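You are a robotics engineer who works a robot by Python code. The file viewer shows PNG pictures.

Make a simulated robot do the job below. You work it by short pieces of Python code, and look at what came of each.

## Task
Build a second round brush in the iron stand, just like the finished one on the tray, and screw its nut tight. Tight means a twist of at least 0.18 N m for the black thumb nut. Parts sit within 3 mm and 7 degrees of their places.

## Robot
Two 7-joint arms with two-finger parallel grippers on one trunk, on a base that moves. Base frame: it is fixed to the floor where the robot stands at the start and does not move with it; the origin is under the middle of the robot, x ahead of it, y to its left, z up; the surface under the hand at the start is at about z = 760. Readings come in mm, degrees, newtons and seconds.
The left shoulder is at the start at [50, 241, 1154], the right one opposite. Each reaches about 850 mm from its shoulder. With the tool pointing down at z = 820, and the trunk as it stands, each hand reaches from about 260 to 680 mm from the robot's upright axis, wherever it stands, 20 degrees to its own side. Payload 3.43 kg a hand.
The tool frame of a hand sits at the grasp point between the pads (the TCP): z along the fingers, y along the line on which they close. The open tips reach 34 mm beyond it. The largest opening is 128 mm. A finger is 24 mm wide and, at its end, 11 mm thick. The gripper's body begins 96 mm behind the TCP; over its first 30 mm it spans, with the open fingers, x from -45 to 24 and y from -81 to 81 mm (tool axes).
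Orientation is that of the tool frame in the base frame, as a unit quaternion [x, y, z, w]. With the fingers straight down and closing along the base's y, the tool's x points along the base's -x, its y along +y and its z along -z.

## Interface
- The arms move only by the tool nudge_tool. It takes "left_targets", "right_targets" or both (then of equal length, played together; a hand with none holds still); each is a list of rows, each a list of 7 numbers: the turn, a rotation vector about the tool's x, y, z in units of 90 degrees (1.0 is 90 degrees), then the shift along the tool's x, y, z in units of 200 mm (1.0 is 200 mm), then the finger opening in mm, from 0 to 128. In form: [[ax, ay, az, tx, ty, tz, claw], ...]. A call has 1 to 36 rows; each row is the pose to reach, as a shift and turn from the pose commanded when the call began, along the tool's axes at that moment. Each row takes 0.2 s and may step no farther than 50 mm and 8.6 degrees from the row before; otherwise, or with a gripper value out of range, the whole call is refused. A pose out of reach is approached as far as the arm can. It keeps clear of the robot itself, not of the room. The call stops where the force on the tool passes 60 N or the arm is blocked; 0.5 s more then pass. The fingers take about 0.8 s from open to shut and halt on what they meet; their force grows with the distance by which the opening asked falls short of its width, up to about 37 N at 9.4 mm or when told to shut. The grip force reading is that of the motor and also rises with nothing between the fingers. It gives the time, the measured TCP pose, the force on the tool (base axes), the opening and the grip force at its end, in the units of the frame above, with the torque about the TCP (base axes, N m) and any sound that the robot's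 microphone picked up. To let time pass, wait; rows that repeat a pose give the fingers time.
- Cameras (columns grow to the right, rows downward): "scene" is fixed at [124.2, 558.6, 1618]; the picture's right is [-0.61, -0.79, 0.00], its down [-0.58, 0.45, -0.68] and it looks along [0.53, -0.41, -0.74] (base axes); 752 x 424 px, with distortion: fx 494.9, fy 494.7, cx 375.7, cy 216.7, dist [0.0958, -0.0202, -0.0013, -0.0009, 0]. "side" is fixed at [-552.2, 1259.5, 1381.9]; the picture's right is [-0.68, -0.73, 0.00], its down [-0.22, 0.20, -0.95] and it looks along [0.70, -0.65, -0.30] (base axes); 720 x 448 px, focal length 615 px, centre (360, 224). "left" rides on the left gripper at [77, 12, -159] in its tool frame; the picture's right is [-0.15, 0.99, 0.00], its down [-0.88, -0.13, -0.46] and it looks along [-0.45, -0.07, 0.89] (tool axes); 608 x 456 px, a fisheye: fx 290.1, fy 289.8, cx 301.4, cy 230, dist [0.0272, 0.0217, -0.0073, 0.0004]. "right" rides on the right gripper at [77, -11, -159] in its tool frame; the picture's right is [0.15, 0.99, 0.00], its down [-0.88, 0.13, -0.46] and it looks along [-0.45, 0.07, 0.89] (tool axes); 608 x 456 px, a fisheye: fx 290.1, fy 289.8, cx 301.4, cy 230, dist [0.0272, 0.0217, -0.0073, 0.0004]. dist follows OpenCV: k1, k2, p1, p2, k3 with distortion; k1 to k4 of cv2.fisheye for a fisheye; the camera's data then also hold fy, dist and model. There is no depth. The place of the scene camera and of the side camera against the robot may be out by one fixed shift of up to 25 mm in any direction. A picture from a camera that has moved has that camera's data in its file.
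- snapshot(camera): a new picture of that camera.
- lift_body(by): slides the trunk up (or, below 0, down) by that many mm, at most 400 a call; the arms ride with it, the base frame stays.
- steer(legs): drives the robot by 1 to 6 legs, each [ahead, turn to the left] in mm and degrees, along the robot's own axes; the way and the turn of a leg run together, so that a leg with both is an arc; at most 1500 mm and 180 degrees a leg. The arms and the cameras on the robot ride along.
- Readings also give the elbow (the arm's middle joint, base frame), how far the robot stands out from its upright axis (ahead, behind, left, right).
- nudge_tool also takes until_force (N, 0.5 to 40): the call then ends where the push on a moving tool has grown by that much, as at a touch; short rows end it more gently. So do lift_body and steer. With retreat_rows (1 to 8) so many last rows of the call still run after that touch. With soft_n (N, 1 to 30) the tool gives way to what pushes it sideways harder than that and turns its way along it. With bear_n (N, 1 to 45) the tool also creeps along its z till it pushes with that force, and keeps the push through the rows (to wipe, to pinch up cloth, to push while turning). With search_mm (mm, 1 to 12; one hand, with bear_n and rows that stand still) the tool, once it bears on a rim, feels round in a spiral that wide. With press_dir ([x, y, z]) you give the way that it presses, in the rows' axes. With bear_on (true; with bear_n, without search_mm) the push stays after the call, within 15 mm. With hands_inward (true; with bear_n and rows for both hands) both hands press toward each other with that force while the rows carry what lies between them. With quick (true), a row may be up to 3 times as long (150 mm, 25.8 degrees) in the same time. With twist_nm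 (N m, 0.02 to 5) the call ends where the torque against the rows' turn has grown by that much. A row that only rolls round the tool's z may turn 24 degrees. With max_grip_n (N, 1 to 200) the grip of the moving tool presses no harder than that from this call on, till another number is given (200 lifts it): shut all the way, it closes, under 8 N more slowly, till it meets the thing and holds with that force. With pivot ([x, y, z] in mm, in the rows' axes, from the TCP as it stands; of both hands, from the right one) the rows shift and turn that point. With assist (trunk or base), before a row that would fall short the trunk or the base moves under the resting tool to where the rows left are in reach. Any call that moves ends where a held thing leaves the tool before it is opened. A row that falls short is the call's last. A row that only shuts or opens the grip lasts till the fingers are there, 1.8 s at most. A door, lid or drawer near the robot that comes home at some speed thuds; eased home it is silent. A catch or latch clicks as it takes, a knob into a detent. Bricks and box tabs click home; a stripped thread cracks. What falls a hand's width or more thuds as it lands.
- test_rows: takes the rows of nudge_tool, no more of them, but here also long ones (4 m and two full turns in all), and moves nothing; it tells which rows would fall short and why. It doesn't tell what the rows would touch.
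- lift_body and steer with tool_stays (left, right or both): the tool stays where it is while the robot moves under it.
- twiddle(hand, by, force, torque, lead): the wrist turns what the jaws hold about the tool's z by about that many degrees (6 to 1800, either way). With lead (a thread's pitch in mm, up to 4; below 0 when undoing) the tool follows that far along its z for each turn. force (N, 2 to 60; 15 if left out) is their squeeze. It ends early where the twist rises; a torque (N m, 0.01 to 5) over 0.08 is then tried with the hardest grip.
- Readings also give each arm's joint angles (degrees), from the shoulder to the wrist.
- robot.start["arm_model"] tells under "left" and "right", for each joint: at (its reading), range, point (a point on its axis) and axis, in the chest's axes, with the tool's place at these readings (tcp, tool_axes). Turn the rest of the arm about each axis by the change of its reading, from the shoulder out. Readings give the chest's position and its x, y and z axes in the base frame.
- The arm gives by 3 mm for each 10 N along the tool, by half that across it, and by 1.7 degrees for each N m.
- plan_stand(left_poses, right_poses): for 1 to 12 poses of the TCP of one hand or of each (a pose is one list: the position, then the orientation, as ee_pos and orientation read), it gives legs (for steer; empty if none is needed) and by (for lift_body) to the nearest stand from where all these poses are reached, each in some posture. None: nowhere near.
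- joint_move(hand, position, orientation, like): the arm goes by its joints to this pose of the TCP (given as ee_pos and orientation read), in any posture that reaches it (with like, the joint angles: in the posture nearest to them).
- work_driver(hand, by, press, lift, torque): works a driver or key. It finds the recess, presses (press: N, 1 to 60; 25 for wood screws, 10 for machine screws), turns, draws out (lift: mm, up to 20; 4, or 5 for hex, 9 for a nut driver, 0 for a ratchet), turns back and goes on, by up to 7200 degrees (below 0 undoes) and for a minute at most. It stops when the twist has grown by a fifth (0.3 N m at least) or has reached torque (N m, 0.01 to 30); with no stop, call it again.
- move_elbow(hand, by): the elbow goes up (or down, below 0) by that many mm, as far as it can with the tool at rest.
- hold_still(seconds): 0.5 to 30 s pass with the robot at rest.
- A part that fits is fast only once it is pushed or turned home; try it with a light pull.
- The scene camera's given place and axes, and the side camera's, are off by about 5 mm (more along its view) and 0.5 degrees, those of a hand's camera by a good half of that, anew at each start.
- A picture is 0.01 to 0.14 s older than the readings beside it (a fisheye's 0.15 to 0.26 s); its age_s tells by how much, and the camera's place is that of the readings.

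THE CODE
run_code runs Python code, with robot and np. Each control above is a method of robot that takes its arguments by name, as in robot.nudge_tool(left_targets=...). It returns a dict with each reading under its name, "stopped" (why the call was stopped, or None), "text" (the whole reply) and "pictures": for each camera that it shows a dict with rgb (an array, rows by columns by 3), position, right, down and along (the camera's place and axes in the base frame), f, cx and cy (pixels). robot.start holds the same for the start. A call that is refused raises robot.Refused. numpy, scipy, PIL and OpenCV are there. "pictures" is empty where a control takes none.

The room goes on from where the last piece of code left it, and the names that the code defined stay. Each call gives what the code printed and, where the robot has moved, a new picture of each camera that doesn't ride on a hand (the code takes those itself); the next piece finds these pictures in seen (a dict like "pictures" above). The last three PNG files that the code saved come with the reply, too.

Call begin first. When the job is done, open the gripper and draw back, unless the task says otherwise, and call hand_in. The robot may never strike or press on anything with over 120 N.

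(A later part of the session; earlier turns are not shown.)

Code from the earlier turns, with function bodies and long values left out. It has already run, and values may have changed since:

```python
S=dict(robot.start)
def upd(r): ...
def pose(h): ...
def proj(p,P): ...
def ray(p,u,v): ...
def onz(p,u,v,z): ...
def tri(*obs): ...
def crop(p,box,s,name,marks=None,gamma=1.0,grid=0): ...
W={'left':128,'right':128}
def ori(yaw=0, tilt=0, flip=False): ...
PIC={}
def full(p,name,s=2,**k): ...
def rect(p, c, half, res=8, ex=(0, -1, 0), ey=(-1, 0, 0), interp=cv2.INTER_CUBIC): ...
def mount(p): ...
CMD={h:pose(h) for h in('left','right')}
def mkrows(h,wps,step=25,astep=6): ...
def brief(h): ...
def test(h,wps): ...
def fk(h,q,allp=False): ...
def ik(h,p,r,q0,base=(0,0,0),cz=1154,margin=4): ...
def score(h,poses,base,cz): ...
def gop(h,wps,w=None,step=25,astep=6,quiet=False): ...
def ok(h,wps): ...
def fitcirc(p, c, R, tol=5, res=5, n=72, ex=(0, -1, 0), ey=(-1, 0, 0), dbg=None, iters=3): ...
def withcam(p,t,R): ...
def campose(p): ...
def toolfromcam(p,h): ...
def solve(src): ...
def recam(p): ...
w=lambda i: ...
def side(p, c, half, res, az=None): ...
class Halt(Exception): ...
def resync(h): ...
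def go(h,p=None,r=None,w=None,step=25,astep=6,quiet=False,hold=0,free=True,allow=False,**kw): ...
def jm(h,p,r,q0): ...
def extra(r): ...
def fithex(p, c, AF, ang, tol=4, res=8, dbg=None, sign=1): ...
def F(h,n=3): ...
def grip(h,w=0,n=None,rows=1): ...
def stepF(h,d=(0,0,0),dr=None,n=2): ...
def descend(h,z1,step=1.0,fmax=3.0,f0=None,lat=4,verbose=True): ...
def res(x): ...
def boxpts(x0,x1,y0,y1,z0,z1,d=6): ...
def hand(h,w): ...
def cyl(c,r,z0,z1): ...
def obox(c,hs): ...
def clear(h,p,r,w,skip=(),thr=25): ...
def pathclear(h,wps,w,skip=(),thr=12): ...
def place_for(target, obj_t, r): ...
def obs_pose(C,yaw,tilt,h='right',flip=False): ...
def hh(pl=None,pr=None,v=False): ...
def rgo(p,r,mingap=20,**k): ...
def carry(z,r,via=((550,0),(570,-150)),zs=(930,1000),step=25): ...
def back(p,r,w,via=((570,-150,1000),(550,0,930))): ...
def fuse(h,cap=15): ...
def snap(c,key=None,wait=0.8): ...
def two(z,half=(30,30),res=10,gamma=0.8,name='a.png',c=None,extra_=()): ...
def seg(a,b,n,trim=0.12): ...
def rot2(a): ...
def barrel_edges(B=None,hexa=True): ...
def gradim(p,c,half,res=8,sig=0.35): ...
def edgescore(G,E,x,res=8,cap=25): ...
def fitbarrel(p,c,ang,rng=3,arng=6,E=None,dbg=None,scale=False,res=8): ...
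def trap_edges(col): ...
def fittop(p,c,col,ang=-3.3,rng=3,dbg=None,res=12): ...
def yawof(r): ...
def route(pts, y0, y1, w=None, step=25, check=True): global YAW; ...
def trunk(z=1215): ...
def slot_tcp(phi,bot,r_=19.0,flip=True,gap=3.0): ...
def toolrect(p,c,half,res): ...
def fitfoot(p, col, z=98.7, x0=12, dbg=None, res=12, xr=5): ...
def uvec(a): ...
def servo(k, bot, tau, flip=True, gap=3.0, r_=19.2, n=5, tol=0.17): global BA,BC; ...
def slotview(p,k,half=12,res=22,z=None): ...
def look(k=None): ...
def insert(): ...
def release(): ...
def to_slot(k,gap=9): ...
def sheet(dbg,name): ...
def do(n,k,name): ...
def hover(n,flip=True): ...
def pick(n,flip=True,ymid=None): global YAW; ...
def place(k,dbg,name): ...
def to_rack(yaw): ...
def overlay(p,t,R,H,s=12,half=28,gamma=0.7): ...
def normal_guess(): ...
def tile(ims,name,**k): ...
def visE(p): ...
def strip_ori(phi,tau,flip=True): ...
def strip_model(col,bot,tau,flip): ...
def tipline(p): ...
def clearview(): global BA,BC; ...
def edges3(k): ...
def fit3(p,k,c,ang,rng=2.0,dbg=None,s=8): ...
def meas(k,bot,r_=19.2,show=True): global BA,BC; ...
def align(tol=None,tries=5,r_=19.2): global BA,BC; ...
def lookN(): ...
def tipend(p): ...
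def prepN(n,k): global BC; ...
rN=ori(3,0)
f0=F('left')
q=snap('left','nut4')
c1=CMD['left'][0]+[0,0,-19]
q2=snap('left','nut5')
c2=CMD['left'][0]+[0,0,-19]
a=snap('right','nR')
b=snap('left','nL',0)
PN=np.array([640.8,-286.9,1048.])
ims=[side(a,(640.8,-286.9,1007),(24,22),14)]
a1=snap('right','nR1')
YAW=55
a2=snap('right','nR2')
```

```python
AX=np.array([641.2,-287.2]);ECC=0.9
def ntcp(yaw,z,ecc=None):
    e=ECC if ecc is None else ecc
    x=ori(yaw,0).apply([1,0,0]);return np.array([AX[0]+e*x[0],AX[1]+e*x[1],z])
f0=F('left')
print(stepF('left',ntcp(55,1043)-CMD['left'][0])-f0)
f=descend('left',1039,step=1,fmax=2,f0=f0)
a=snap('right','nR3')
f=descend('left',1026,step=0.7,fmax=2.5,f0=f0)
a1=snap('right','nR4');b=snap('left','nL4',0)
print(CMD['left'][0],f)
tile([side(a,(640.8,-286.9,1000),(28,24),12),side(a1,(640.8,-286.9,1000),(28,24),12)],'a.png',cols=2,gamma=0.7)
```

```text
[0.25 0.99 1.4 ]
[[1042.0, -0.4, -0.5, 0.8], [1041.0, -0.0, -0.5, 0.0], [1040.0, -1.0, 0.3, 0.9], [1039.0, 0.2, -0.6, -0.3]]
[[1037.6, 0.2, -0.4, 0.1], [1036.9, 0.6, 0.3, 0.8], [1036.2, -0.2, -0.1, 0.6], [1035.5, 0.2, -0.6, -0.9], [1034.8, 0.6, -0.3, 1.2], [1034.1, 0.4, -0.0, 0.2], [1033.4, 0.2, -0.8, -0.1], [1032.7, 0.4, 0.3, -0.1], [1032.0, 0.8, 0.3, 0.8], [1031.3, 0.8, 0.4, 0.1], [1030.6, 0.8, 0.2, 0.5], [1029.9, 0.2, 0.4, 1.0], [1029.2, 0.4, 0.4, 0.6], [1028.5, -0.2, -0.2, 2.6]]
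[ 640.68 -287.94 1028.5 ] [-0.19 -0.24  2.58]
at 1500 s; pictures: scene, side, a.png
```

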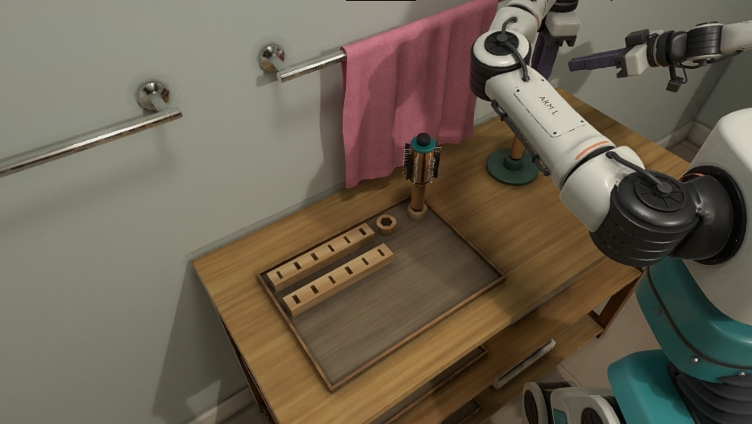

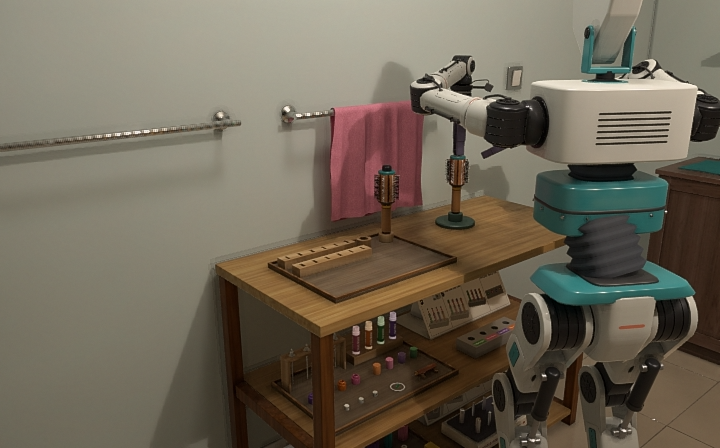

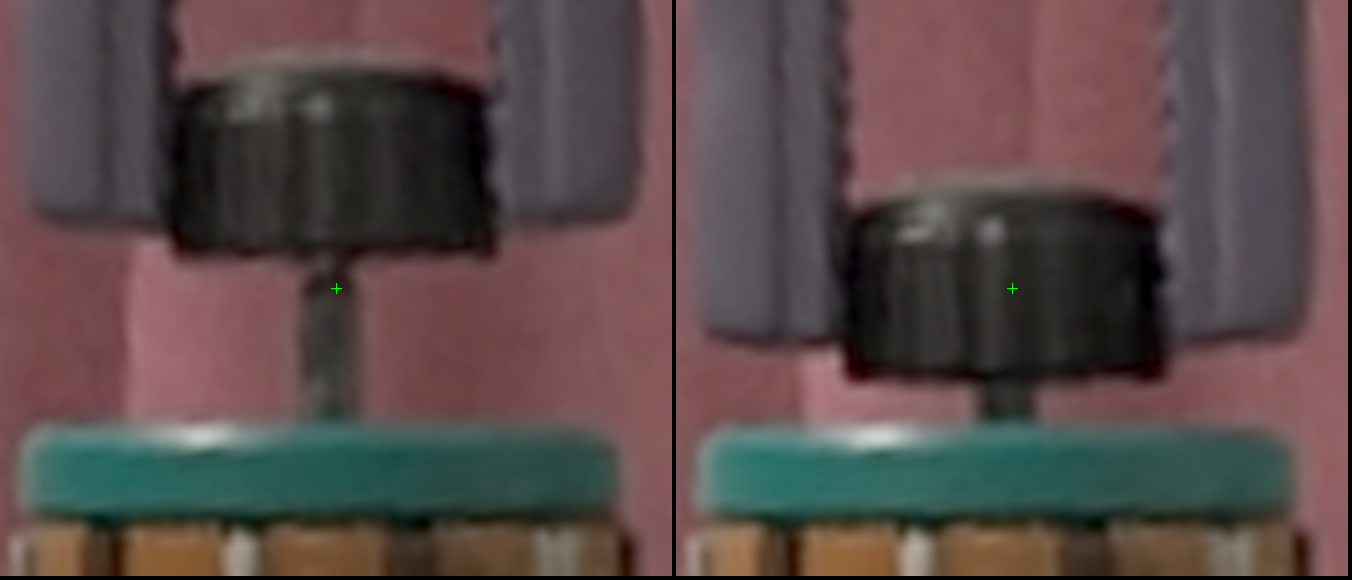

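```python
def turnstep(y1,z1,ecc=None,n=2,astep=10,**kw):
    global YAW
    y0=YAW;z0=CMD['left'][0][2];k=max(1,int(np.ceil(abs(y1-y0)/astep)))
    wp=[(ntcp(y0+(y1-y0)*i/k,z0+(z1-z0)*i/k,ecc),ori(y0+(y1-y0)*i/k,0)) for i in range(1,k+1)]
    wp+= [wp[-1]]*n
    p0,r0=CMD['left'];rows=[]
    for pp,rr_ in wp:
        rows.append(list((r0.inv()*rr_).as_rotvec(degrees=True)/90)+list(r0.inv().apply(pp-p0)/200)+[W['left']])
    r=upd(robot.nudge_tool(left_targets=rows,**kw));extra(r);CMD['left']=wp[-1];YAW=y1
    if r['stopped']: print(r['text']);resync('left');raise Halt(str(r['stopped']))
    f=np.array(r.get('left_mean force',r['left_force']))-f0
    print('yaw',y1,'z',round(z1,2),'F',np.round(f,1),'T',r['left_ft_torque'],'w',r['left_width'])
    return f,r
z=CMD['left'][0][2]-0.3
for y in (25,-5,-35,-65,-95,-125):
    z-=0.8/12
    f,r=turnstep(y,z,astep=7.5)
    if abs(r['left_ft_torque'][2])>0.12 or np.abs(f).max()>8: break
a2=snap('right','nR5')
tile([side(a1,(640.8,-286.9,1000),(28,24),12),side(a2,(640.8,-286.9,1000),(28,24),12)],'a.png',cols=2,gamma=0.7)
```

```text
yaw 25 z 1028.13 F [ 0.3 -0.7  3.1] T [0.02, -0.01, 0.03] w 26.4
yaw -5 z 1028.07 F [ 0.1 -0.5  3.8] T [-0.02, -0.04, 0.04] w 26.4
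yaw -35 z 1028.0 F [ 0.1 -0.5  3.2] T [-0.03, 0.04, 0.03] w 26.4
yaw -65 z 1027.93 F [0.9 0.3 3.9] T [0.03, -0.04, 0.03] w 26.4
yaw -95 z 1027.87 F [ 0.1 -0.3  3.6] T [-0.03, 0.0, 0.0] w 26.4
yaw -125 z 1027.8 F [ 0.8 -0.2  3.5] T [-0.1, -0.11, 0.04] w 26.4
at 1509 s; pictures: scene, side, a.png
```

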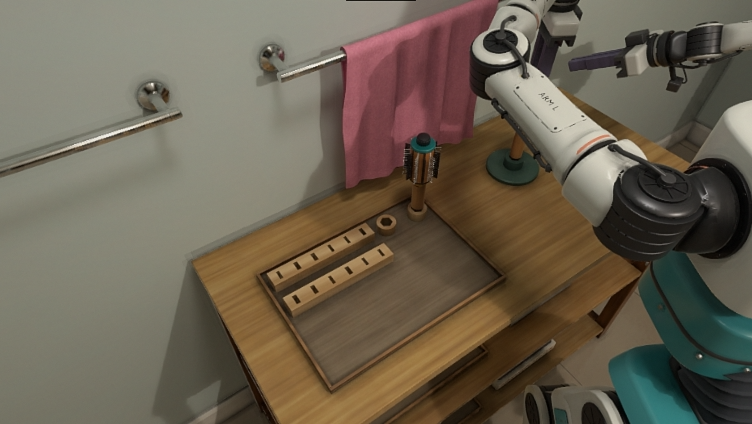

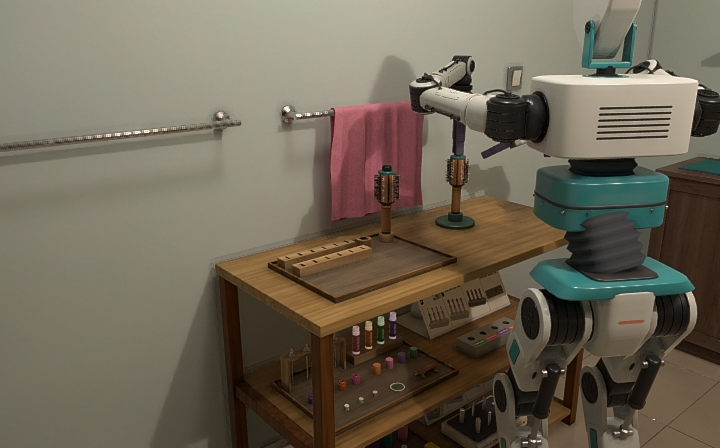

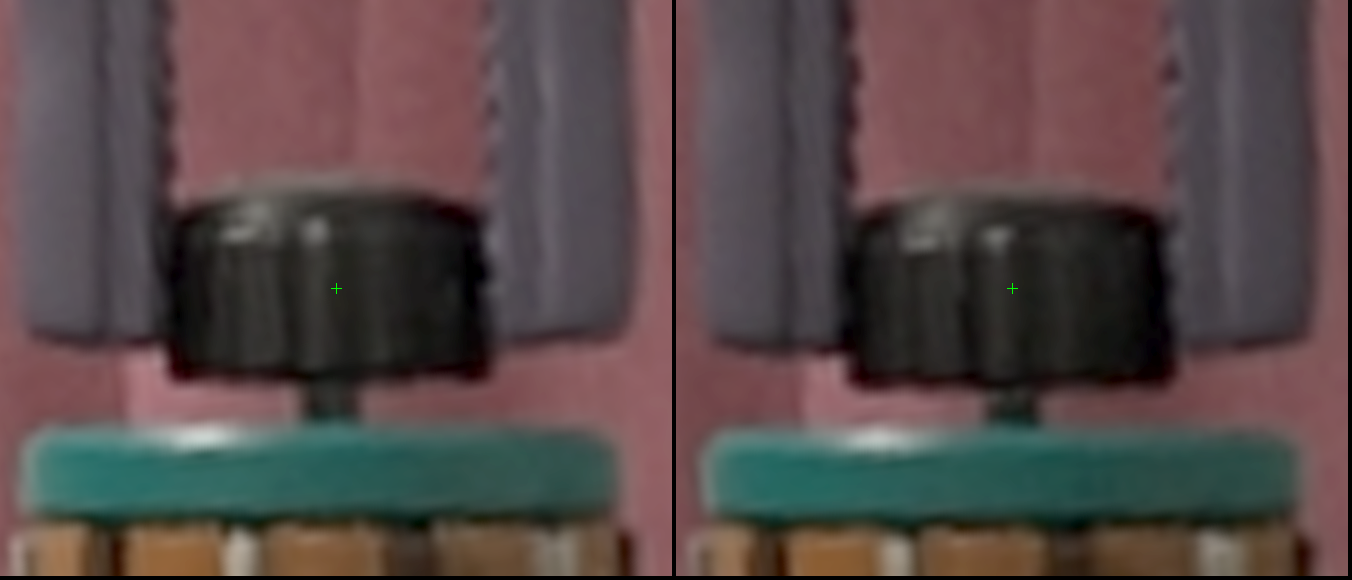

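```python
ECC=0.0
def rewind(y=55):
    global YAW
    grip('left',38)
    z=CMD['left'][0][2]
    y0=YAW
    for yy in ((y0+y)/2,y):
        k=int(np.ceil(abs(yy-YAW)/18));p0,r0=CMD['left']
        wp=[(ntcp(0,z),ori(YAW+(yy-YAW)*i/k,0)) for i in range(1,k+1)]
        rows=[list((r0.inv()*q).as_rotvec(degrees=True)/90)+list(r0.inv().apply(pp-p0)/200)+[W['left']] for pp,q in wp]
        try: r=upd(robot.nudge_tool(left_targets=rows))
        except robot.Refused as e:
            k=int(np.ceil(abs(yy-YAW)/8))
            wp=[(ntcp(0,z),ori(YAW+(yy-YAW)*i/k,0)) for i in range(1,k+1)]
            rows=[list((r0.inv()*q).as_rotvec(degrees=True)/90)+list(r0.inv().apply(pp-p0)/200)+[W['left']] for pp,q in wp]
            r=upd(robot.nudge_tool(left_targets=rows))
        extra(r);CMD['left']=wp[-1];YAW=yy
        if r['stopped']: resync('left');raise Halt(str(r['stopped']))
def stroke(y1=-125,dy=30,lim=0.1):
    z=CMD['left'][0][2]
    while YAW>y1+1e-6:
        y=max(y1,YAW-dy);z-=0.8*(YAW-y)/360
        f,r=turnstep(y,z,astep=7.5,n=1)
        if abs(r['left_ft_torque'][2])>lim or np.abs(f).max()>8: return False
    return True
stepF('left',(0,0,1.0))
rewind()
a3=snap('right','nR6')
grip('left',0,n=20)
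print(F('left')-f0)
print(stroke(dy=45))
a4=snap('right','nR7')
tile([side(a3,(640.8,-286.9,995),(40,28),10),side(a4,(640.8,-286.9,995),(40,28),10)],'a.png',cols=2,gamma=0.7)
```

```text
left pos [ 641.  -286.9 1029.6] -cmd [-0.72 -0.44  0.8 ] [ 0.05 -0.1  -0.08] F [-0.3, -0.1, 1.0] T [0.0, -0.01, 0.01] w 38.1 g 0.1 J [  94   24  -80   64   88 -102  -51] stop None
left pos [ 641.1 -287.3 1028.1] -cmd [-0.1 -0.1 -0.7] [ 0.26  0.   -0.23] F [-0.4, -0.6, 0.0] T [0.0, 0.04, 0.01] w 26.2 g 18.3 J [  94   24  -79   63   88 -103  129] stop None
[0.21 0.15 0.69]
yaw 10 z 1028.7 F [ 0.8 -0.6  0.4] T [0.05, -0.01, 0.08] w 26.2
yaw -35 z 1028.6 F [ 1.  -0.  -0.9] T [-0.01, -0.06, 0.01] w 26.2
yaw -80 z 1028.5 F [ 1.6 -0.4  0.5] T [0.06, -0.09, 0.04] w 26.2
yaw -125 z 1028.4 F [ 0.8 -0.2  0.6] T [-0.04, -0.08, 0.06] w 26.1
True
at 1523 s; pictures: scene, side, a.png
```

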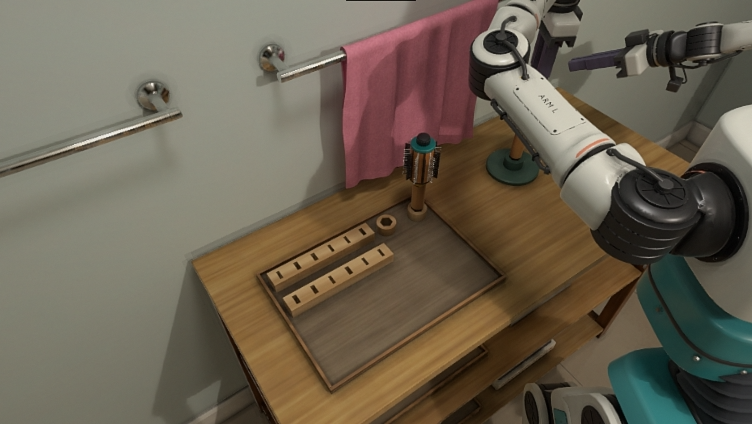

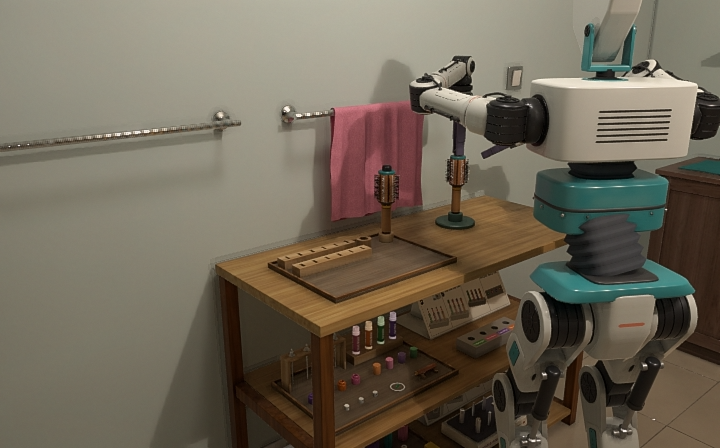

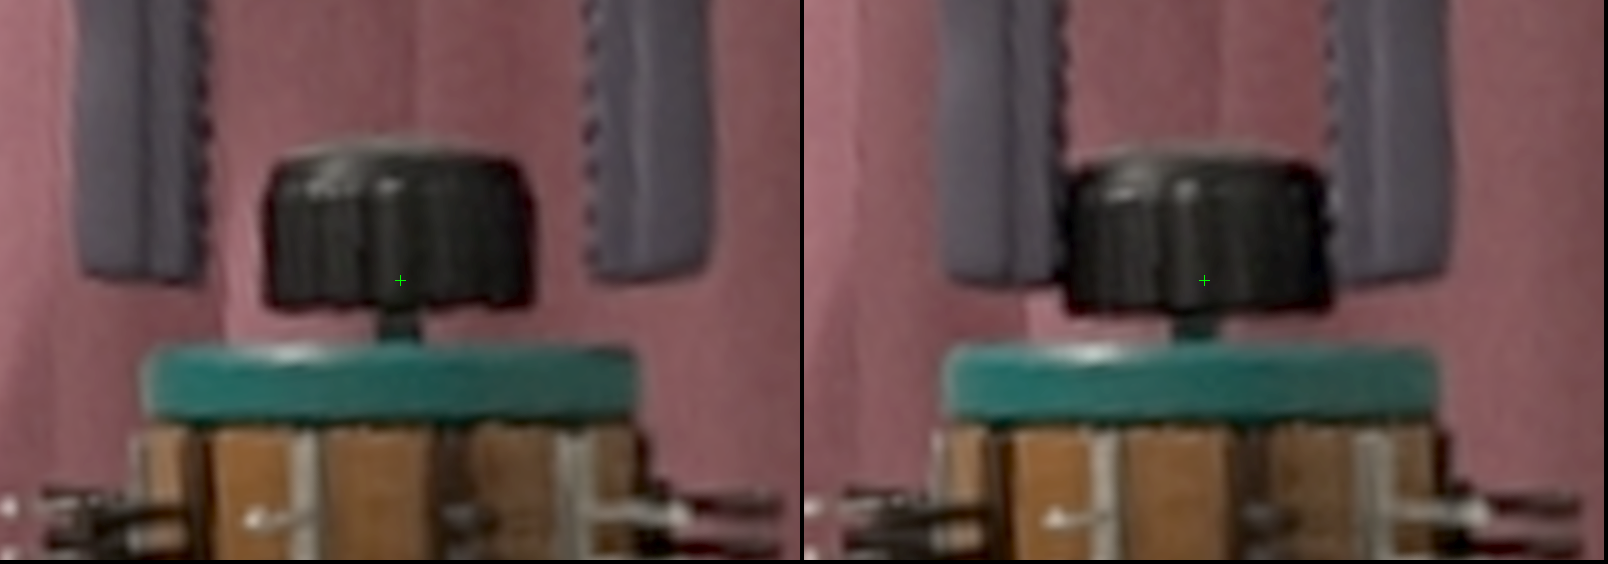

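```python
ims=[]
for k in range(4):
    rewind()
    grip('left',0,n=20)
    good=stroke(dy=45,lim=0.12)
    a=snap('right','nRk',0.4);ims.append(side(a,(640.8,-286.9,992),(40,20),10))
    if not good: break
tile(ims,'a.png',cols=2,gamma=0.7)
```

```text
left pos [ 640.7 -287.3 1026.1] -cmd [-0.5 -0.1 -2.3] [-0.1  -0.31 -0.08] F [0.0, -0.4, 0.6] T [0.0, -0.01, 0.01] w 38.2 g 0.0 J [  95   24  -81   64   90 -102  -51] stop None
left pos [ 641.6 -287.8 1027.5] -cmd [ 0.4 -0.6 -0.9] [ 0.05 -0.1   0.03] F [0.4, -0.3, -0.6] T [-0.01, 0.01, -0.02] w 26.1 g 17.9 J [  96   24  -82   63   90 -102  129] stop None
yaw 10 z 1028.3 F [-0.6 -0.6  0.6] T [0.01, 0.02, 0.05] w 26.0
yaw -35 z 1028.2 F [ 0.4 -0.   3.4] T [0.05, -0.02, 0.02] w 26.0
yaw -80 z 1028.1 F [ 0.6 -0.   1.4] T [-0.02, 0.02, 0.05] w 26.0
yaw -125 z 1028.0 F [ 1.4 -0.6  0.2] T [-0.02, -0.06, 0.03] w 26.0
Traceback (most recent call last):
  File "code118", line 6, in <module>
    a=snap('right','nRk',0.4);ims.append(side(a,(640.8,-286.9,992),(40,20),10))
  File "code54", line 4, in snap
    if wait: upd(robot.hold_still(seconds=wait))
                 ~~~~~~~~~~~~~~~~^^^^^^^^^^^^^^
Refused: 0.4 is not a number from 0.5 to 30
at 1534 s; pictures: scene, side
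```

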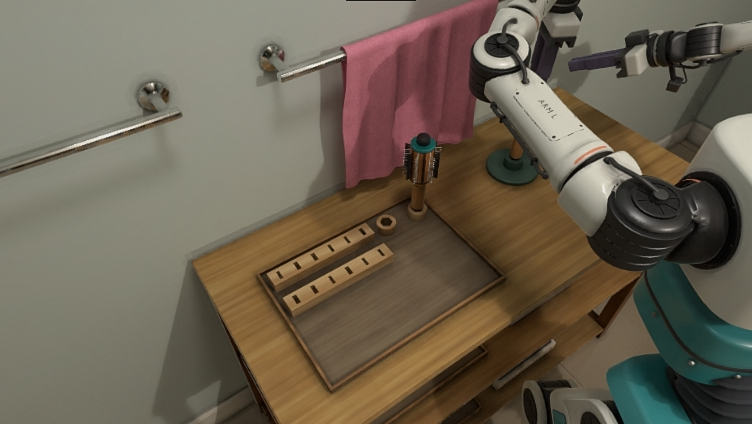

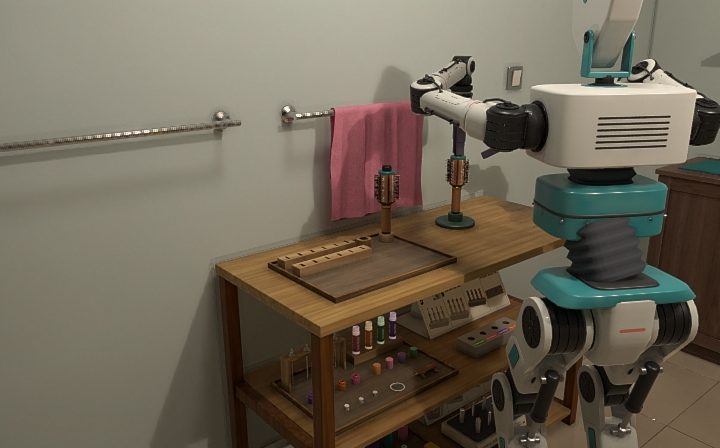

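```python
print(S['chest position'],S['trunk travel left (down, up)'],pose('right')[0])
a=snap('right','nRk',0.5);ims=[side(a,(640.8,-286.9,992),(40,20),10)]
for k in range(3):
    rewind()
    grip('left',0,n=20)
    good=stroke(dy=45,lim=0.12)
    a=snap('right','nRk',0.5);ims.append(side(a,(640.8,-286.9,992),(40,20),10))
    print(S['chest position'])
    if not good: break
tile(ims,'a.png',cols=2,gamma=0.7)
```

```text
[63.1, -106.7, 1157.8] [-332.0, 69.0] [ 650.6 -483.   974.8]
left pos [ 640.7 -286.1 1027.7] -cmd [-0.5  1.1 -0.3] [ 0.05 -0.1  -0.23] F [-0.6, -0.7, -1.0] T [0.03, 0.0, 0.0] w 38.1 g 0.0 J [  97   24  -82   63   91 -102  -51] stop None
left pos [ 641.  -286.3 1026.4] -cmd [-0.2  0.9 -1.6] [ 0.1   0.05 -0.08] F [-0.6, -1.1, 0.0] T [-0.03, 0.01, 0.03] w 26.2 g 18.4 J [  96   24  -81   63   89 -103  129] stop None
yaw 10 z 1027.9 F [1.  0.4 1.4] T [0.13, -0.05, 0.0] w 26.1
yaw -35 z 1027.8 F [ 1.2 -0.8  0.1] T [-0.02, -0.03, 0.0] w 26.1
yaw -80 z 1027.7 F [-0.4 -0.6  0.5] T [-0.02, 0.0, 0.01] w 26.1
yaw -125 z 1027.6 F [ 0.2 -0.6  1.1] T [-0.08, -0.08, 0.02] w 26.1
[62.7, -106.9, 1161.0]
left pos [ 640.3 -287.4 1027.2] -cmd [-0.9 -0.2 -0.4] [ 0.    0.   -0.08] F [-0.3, 0.1, 0.1] T [-0.02, -0.03, 0.0] w 38.2 g 0.0 J [  96   24  -81   63   90 -103  -51] stop None
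left pos [ 640.7 -286.3 1026.3] -cmd [-0.5  0.9 -1.3] [ 0.05  0.15 -0.08] F [-0.1, -0.1, 0.3] T [0.03, 0.03, 0.0] w 25.9 g 18.0 J [  94   24  -78   63   87 -104  129] stop None
yaw 10 z 1027.5 F [ 0.6 -0.4  0.4] T [0.03, -0.02, -0.01] w 25.9
yaw -35 z 1027.4 F [ 1.  -0.3  3. ] T [0.01, -0.03, 0.02] w 25.9
yaw -80 z 1027.3 F [ 0.8 -0.4  2.7] T [-0.05, -0.09, 0.04] w 25.8
yaw -125 z 1027.2 F [ 0.6 -0.2  1.3] T [-0.11, -0.13, 0.03] w 25.8
[63.9, -107.7, 1176.4]
left pos [ 640.1 -286.2 1025.2] -cmd [-1.1  1.  -2. ] [ 0.26 -0.25 -0.13] F [-0.1, 0.2, -0.1] T [-0.01, 0.03, 0.03] w 37.7 g 0.0 J [  92   24  -76   65   85 -104  -51] stop None
left pos [ 639.9 -287.4 1025.3] -cmd [-1.3 -0.2 -1.9] [ 0.15 -0.05  0.03] F [0.2, -0.2, 0.9] T [0.0, 0.01, 0.01] w 26.1 g 18.1 J [  85   23  -67   65   76 -107  129] stop None
yaw 10 z 1027.1 F [ 1.  -0.5  3.6] T [0.01, 0.01, 0.03] w 26.0
yaw -35 z 1027.0 F [-0.  -0.1  0.2] T [0.06, -0.06, 0.01] w 26.0
yaw -80 z 1026.9 F [ 0.8 -0.3 -0.1] T [0.01, -0.01, 0.05] w 26.0
yaw -125 z 1026.8 F [0.4 0.7 0.4] T [0.08, -0.05, 0.01] w 26.0
[64.1, -108.3, 1209.4]
at 1571 s; pictures: scene, side, a.png
```

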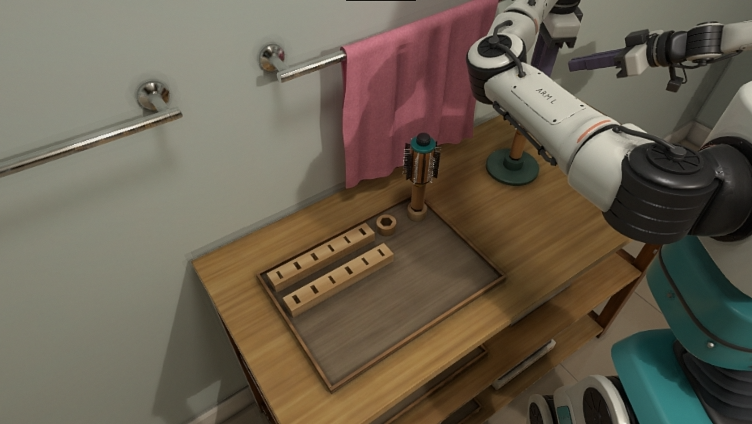

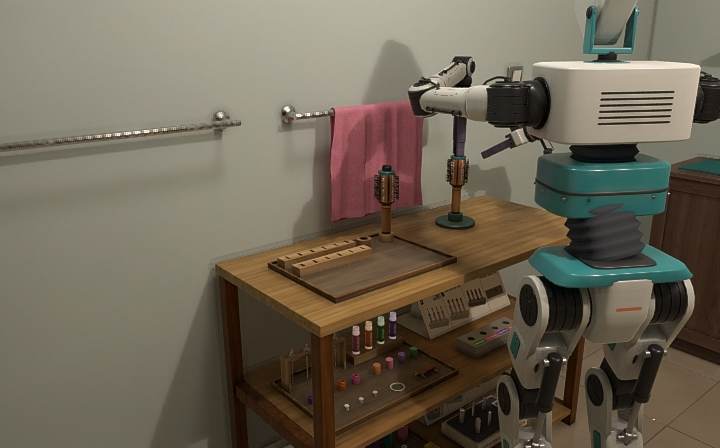

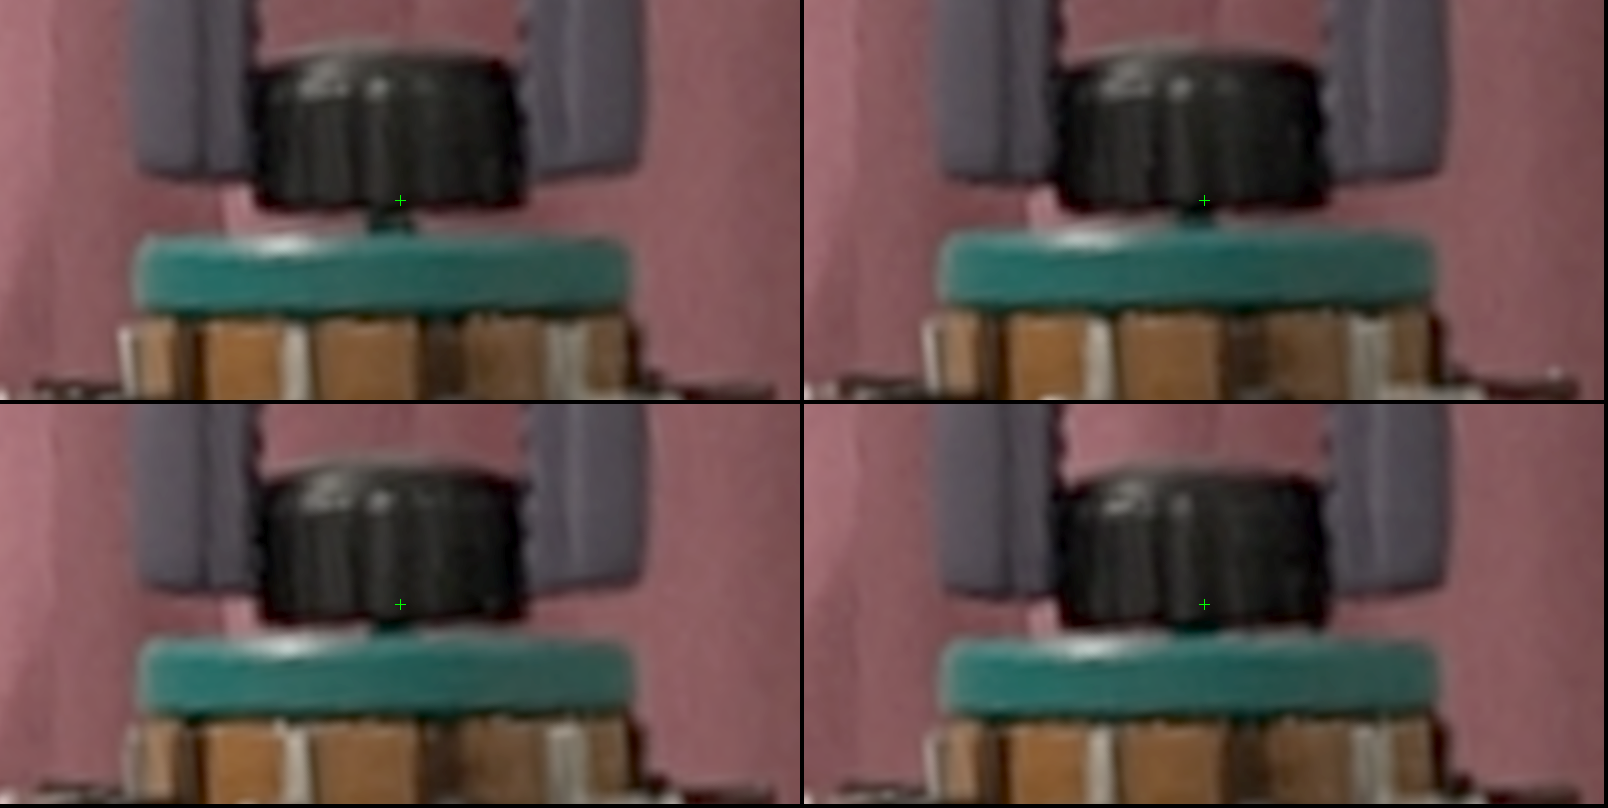

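```python
print(S['left_elbow'],S['left_joint angles'],S['chest position'],S['trunk travel left (down, up)'])
rewind()
print(S['left_elbow'],S['left_joint angles'],S['chest position'],S['trunk travel left (down, up)'])
grip('left',0,n=20)
good=stroke(dy=20,lim=0.11)
a=snap('right','nRk',0.5)
print(good,S['left_elbow'],S['left_joint angles'],S['chest position'],S['trunk travel left (down, up)'])
tile([side(a,(640.8,-286.9,985),(45,28),14)],'a.png',cols=1,gamma=0.7)
```

```text
[544.0, -11.2, 1192.7] [85.7, 24.0, -71.3, 66.0, 79.0, -103.7, -50.5] [64.1, -108.3, 1209.4] [-381.0, 21.0]
left pos [ 640.  -287.3 1024.8] -cmd [-1.2 -0.1 -2. ] [0.46 0.11 0.03] F [0.2, 0.1, -0.3] T [-0.02, -0.02, 0.01] w 37.9 g 0.1 J [  86   24  -71   65   79 -104  -51] stop None
[540.8, -15.5, 1182.2] [84.9, 23.0, -68.0, 65.2, 76.8, -106.2, 128.7] [63.8, -107.3, 1204.0] [-381.0, 21.0]
left pos [ 639.7 -287.  1025.2] -cmd [-1.5  0.2 -1.6] [ 0.26  0.   -0.08] F [-0.4, 0.4, -0.6] T [0.02, 0.01, 0.01] w 26.2 g 18.1 J [  85   23  -68   65   77 -106  129] stop None
yaw 35 z 1026.76 F [ 0.6 -0.4  0.4] T [0.1, -0.04, 0.01] w 26.1
yaw 15 z 1026.71 F [ 0.8  0.1 -0.2] T [0.13, -0.04, 0.02] w 26.1
yaw -5 z 1026.67 F [ 0.6 -0.3  0.8] T [0.02, -0.07, 0.01] w 26.1
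yaw -25 z 1026.62 F [ 0.8 -0.1  3.4] T [0.14, -0.1, 0.05] w 26.1
yaw -45 z 1026.58 F [0.8 0.2 1. ] T [0.06, -0.14, 0.03] w 26.1
yaw -65 z 1026.53 F [ 1.4 -0.1  0.4] T [-0.05, -0.07, 0.0] w 26.1
yaw -85 z 1026.49 F [0.6 1.3 1. ] T [0.0, -0.01, 0.04] w 26.1
yaw -105 z 1026.44 F [1.2 0.4 0.2] T [-0.08, -0.1, 0.02] w 26.1
yaw -125 z 1026.4 F [ 0.6 -0.7  0.9] T [-0.07, -0.07, 0.01] w 26.1
True [539.9, -10.3, 1199.2] [87.0, 24.5, -74.1, 66.2, 81.1, -102.2, -50.4] [63.2, -108.0, 1209.7] [-382.0, 19.0]
at 1585 s; pictures: scene, side, a.png
```

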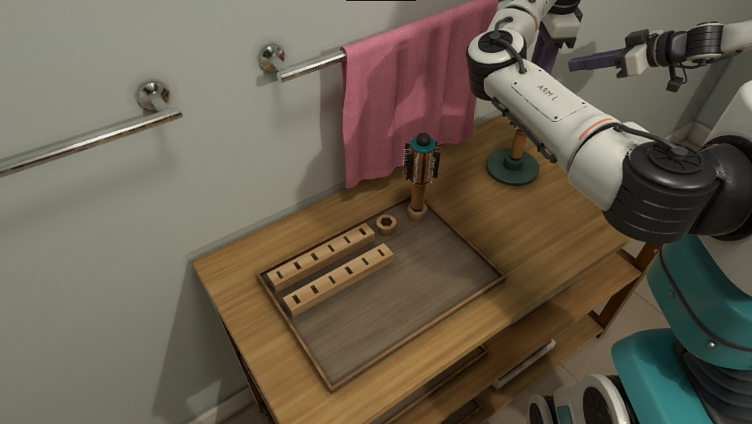

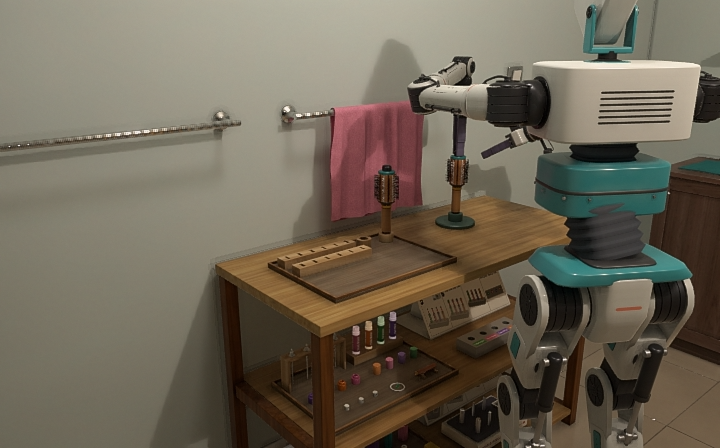

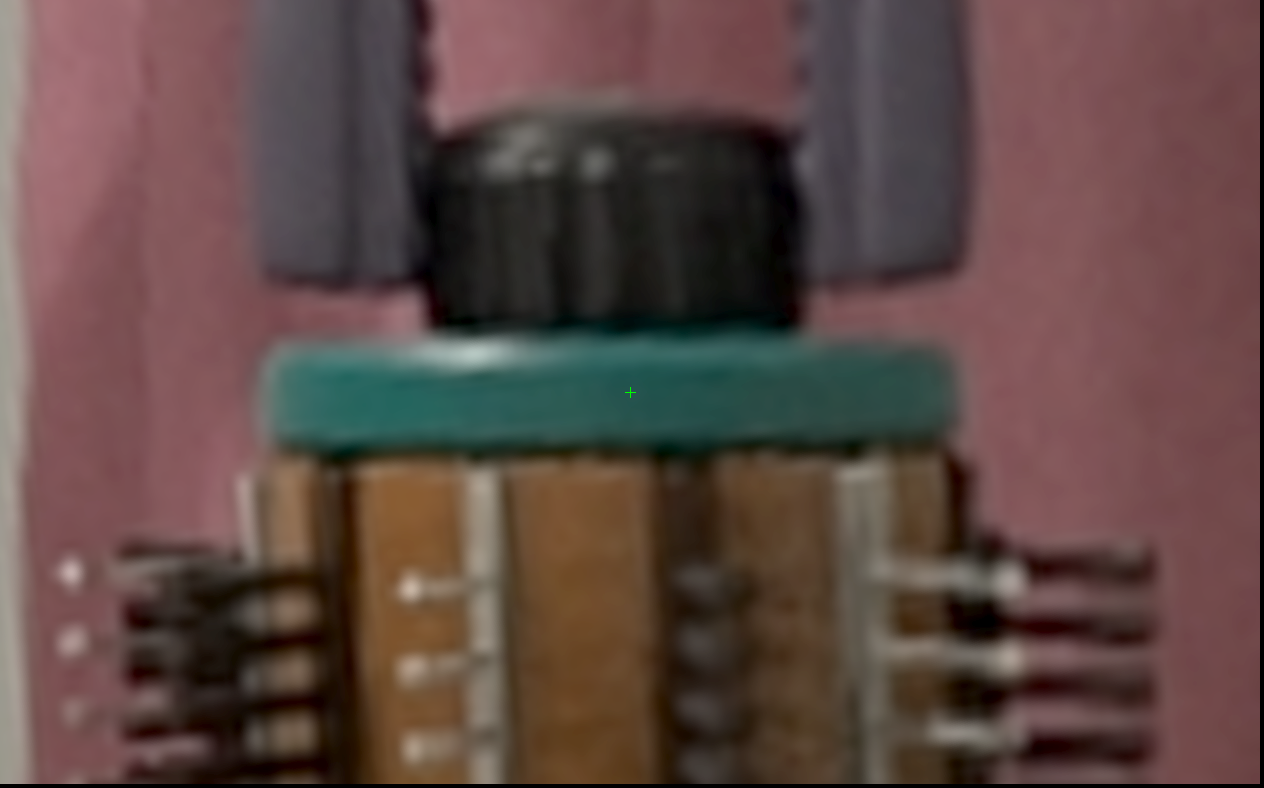

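```python
PIC['beforeTight']=a;PIC['scB']=snap('scene',None,0)
for k in range(2):
    rewind()
    grip('left',0,n=25)
    good=stroke(dy=10,lim=0.11)
    if not good: break
a=snap('right','nRk',0.5)
print(good,S['left_elbow'],S['left_joint angles'],S['chest position'])
tile([side(a,(640.8,-286.9,985),(45,28),14)],'a.png',cols=1,gamma=0.7)
```

```text
left pos [ 639.6 -286.7 1024.9] -cmd [-1.6  0.5 -1.5] [-0.04 -0.41 -0.08] F [0.2, -0.1, -0.9] T [0.01, 0.0, -0.02] w 38.1 g 0.1 J [  87   24  -74   66   81 -102  -50] stop None
left pos [ 639.  -287.8 1025.9] -cmd [-2.2 -0.6 -0.5] [ 0.05 -0.1   0.18] F [0.3, -0.1, -0.6] T [0.02, 0.01, 0.01] w 26.1 g 21.4 J [  84   23  -67   66   76 -106  129] stop None
yaw 45 z 1026.38 F [0.8 0.1 0.3] T [0.03, 0.01, 0.03] w 26.1
yaw 35 z 1026.36 F [-0.4 -0.4  0.6] T [-0.01, 0.02, 0.03] w 26.1
yaw 25 z 1026.33 F [ 0.2 -0.4 -0.1] T [0.01, -0.01, 0.01] w 26.1
yaw 15 z 1026.31 F [1.  0.4 1.2] T [-0.04, -0.05, -0.01] w 26.1
yaw 5 z 1026.29 F [ 0.6 -0.1  0.3] T [0.04, -0.02, 0.04] w 26.1
yaw -5 z 1026.27 F [ 0.2 -0.   1.2] T [0.02, 0.0, 0.02] w 26.1
yaw -15 z 1026.24 F [ 0.2 -0.  -0.1] T [0.03, 0.0, 0.11] w 26.1
yaw -25 z 1026.22 F [ 0.2 -1.5  0.8] T [-0.02, 0.02, 0.05] w 26.1
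yaw -35 z 1026.2 F [ 0.2 -0.9 -1.2] T [-0.02, 0.03, 0.04] w 26.1
yaw -45 z 1026.18 F [-0.4  0.8 -2.5] T [-0.06, 0.04, 0.11] w 26.1
yaw -55 z 1026.16 F [ 0.2 -1.1  0.2] T [0.09, -0.12, 0.08] w 26.1
yaw -65 z 1026.13 F [ 1.2 -0.5 -1.7] T [-0.05, -0.08, 0.09] w 26.1
yaw -75 z 1026.11 F [ 0.8  0.6 -2.8] T [0.01, -0.04, 0.08] w 26.1
yaw -85 z 1026.09 F [ 0.6 -0.7  0. ] T [0.01, -0.09, 0.17] w 26.1
False [542.3, -10.6, 1195.3] [86.8, 24.2, -72.5, 65.9, 80.4, -103.4, -10.5] [64.3, -108.2, 1205.6]
at 1601 s; pictures: scene, side, a.png
```

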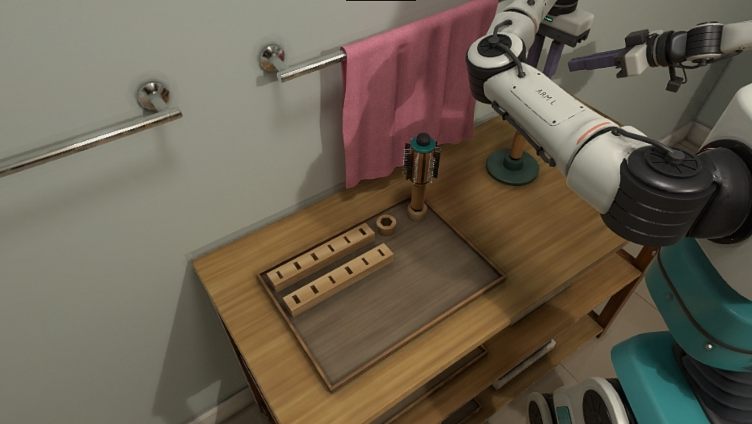

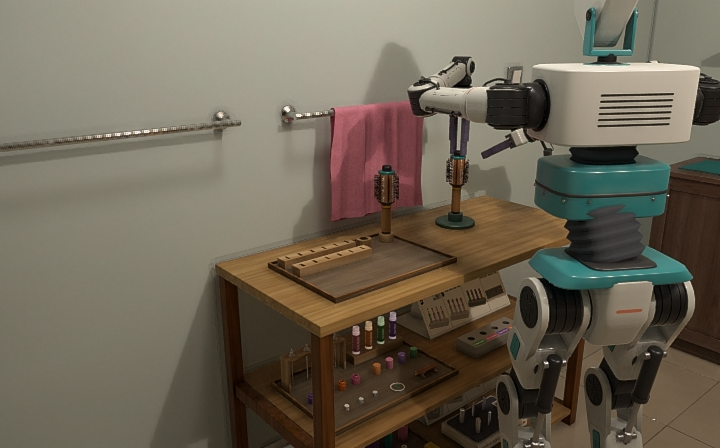

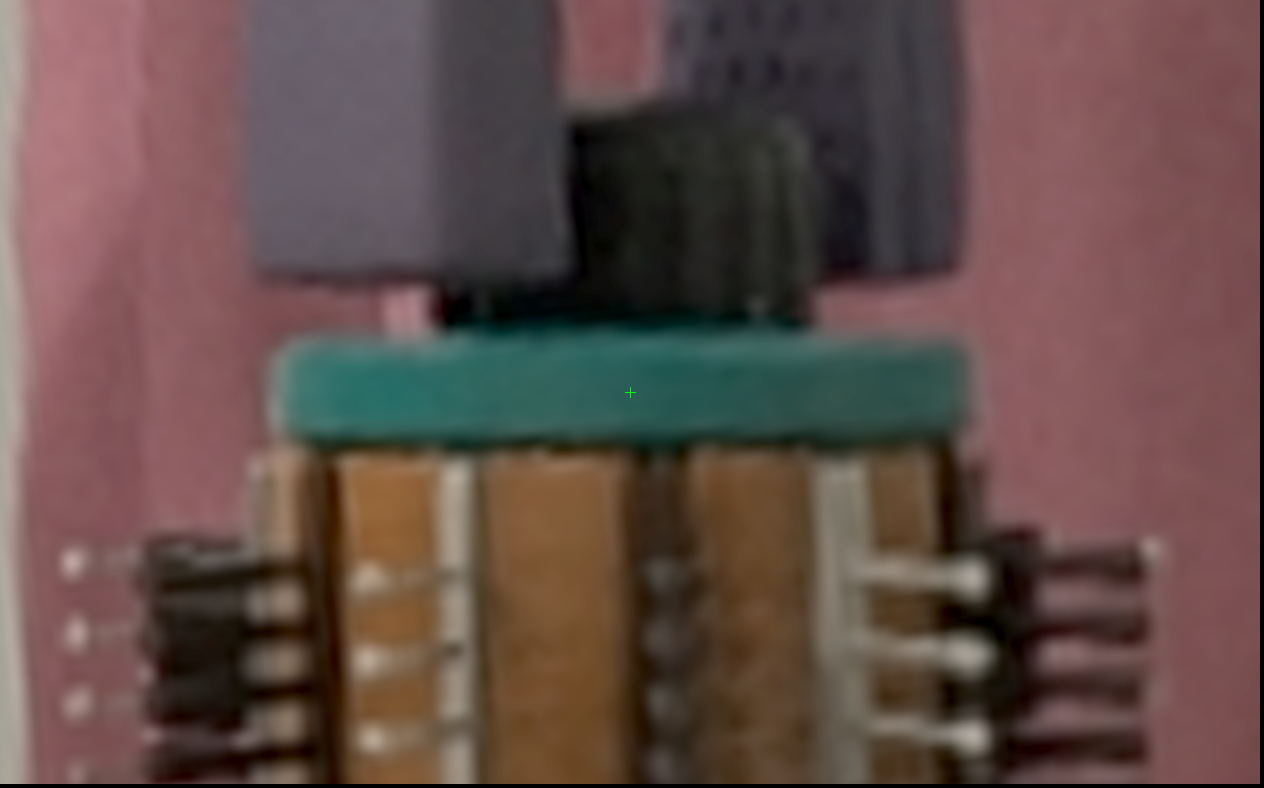

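```python
def Tz(n=6):
    t=[];fs=[]
    for i in range(n):
        r=upd(robot.nudge_tool(left_targets=[[0,0,0,0,0,0,W['left']]]));extra(r)
        t.append(r['left_ft_torque']);fs.append(r['left_force'])
    t=np.array(t);return np.round(t.mean(0),3),np.round(t[:,2],2),np.round(np.mean(fs,0)-f0,1)
print(Tz())
ims=[side(a,(640.8,-286.9,975),(45,22),9)]
for k in range(5):
    turnstep(YAW-5,CMD['left'][0][2]-0.03,astep=2.5,n=1)
    m=Tz();print(m)
    a=snap('right','nRk',0);ims.append(side(a,(640.8,-286.9,975),(45,22),9))
    if m[0][2]>0.25: break
tile(ims,'a.png',cols=2,gamma=0.7)
```

```text
(array([-0.05, -0.09,  0.06]), array([0.06, 0.08, 0.03, 0.06, 0.06, 0.06]), array([ 1.2, -0.6,  0.2]))
yaw -90 z 1026.06 F [-0.6 -0.6  0.5] T [-0.01, 0.0, 0.15] w 26.1
(array([0.02, 0.02, 0.06]), array([0.11, 0.05, 0.06, 0.04, 0.07, 0.03]), array([0. , 0.5, 0.4]))
yaw -95 z 1026.03 F [ 0.2 -0.4  0.3] T [0.06, -0.04, 0.13] w 26.1
(array([ 0.07, -0.06,  0.07]), array([0.09, 0.09, 0.09, 0.05, 0.06, 0.04]), array([0.1, 0.9, 0.7]))
yaw -100 z 1026.0 F [0.8 1.  1.2] T [-0.04, -0.02, 0.1] w 26.1
(array([-0.01,  0.03,  0.06]), array([0.07, 0.08, 0.07, 0.08, 0.07, 0.01]), array([0.1, 0.3, 0.6]))
yaw -105 z 1025.97 F [0.  0.5 0.5] T [-0.02, 0.02, 0.12] w 26.1
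(array([-0.01,  0.01,  0.07]), array([0.13, 0.05, 0.08, 0.08, 0.05, 0.06]), array([0.5, 0.2, 0.4]))
yaw -110 z 1025.94 F [0.2 0.1 0.5] T [0.03, 0.01, 0.16] w 26.1
(array([-0.  , -0.01,  0.1 ]), array([0.1 , 0.1 , 0.1 , 0.11, 0.1 , 0.07]), array([ 0.5, -0.2,  0.2]))
at 1616 s; pictures: scene, side, a.png
```

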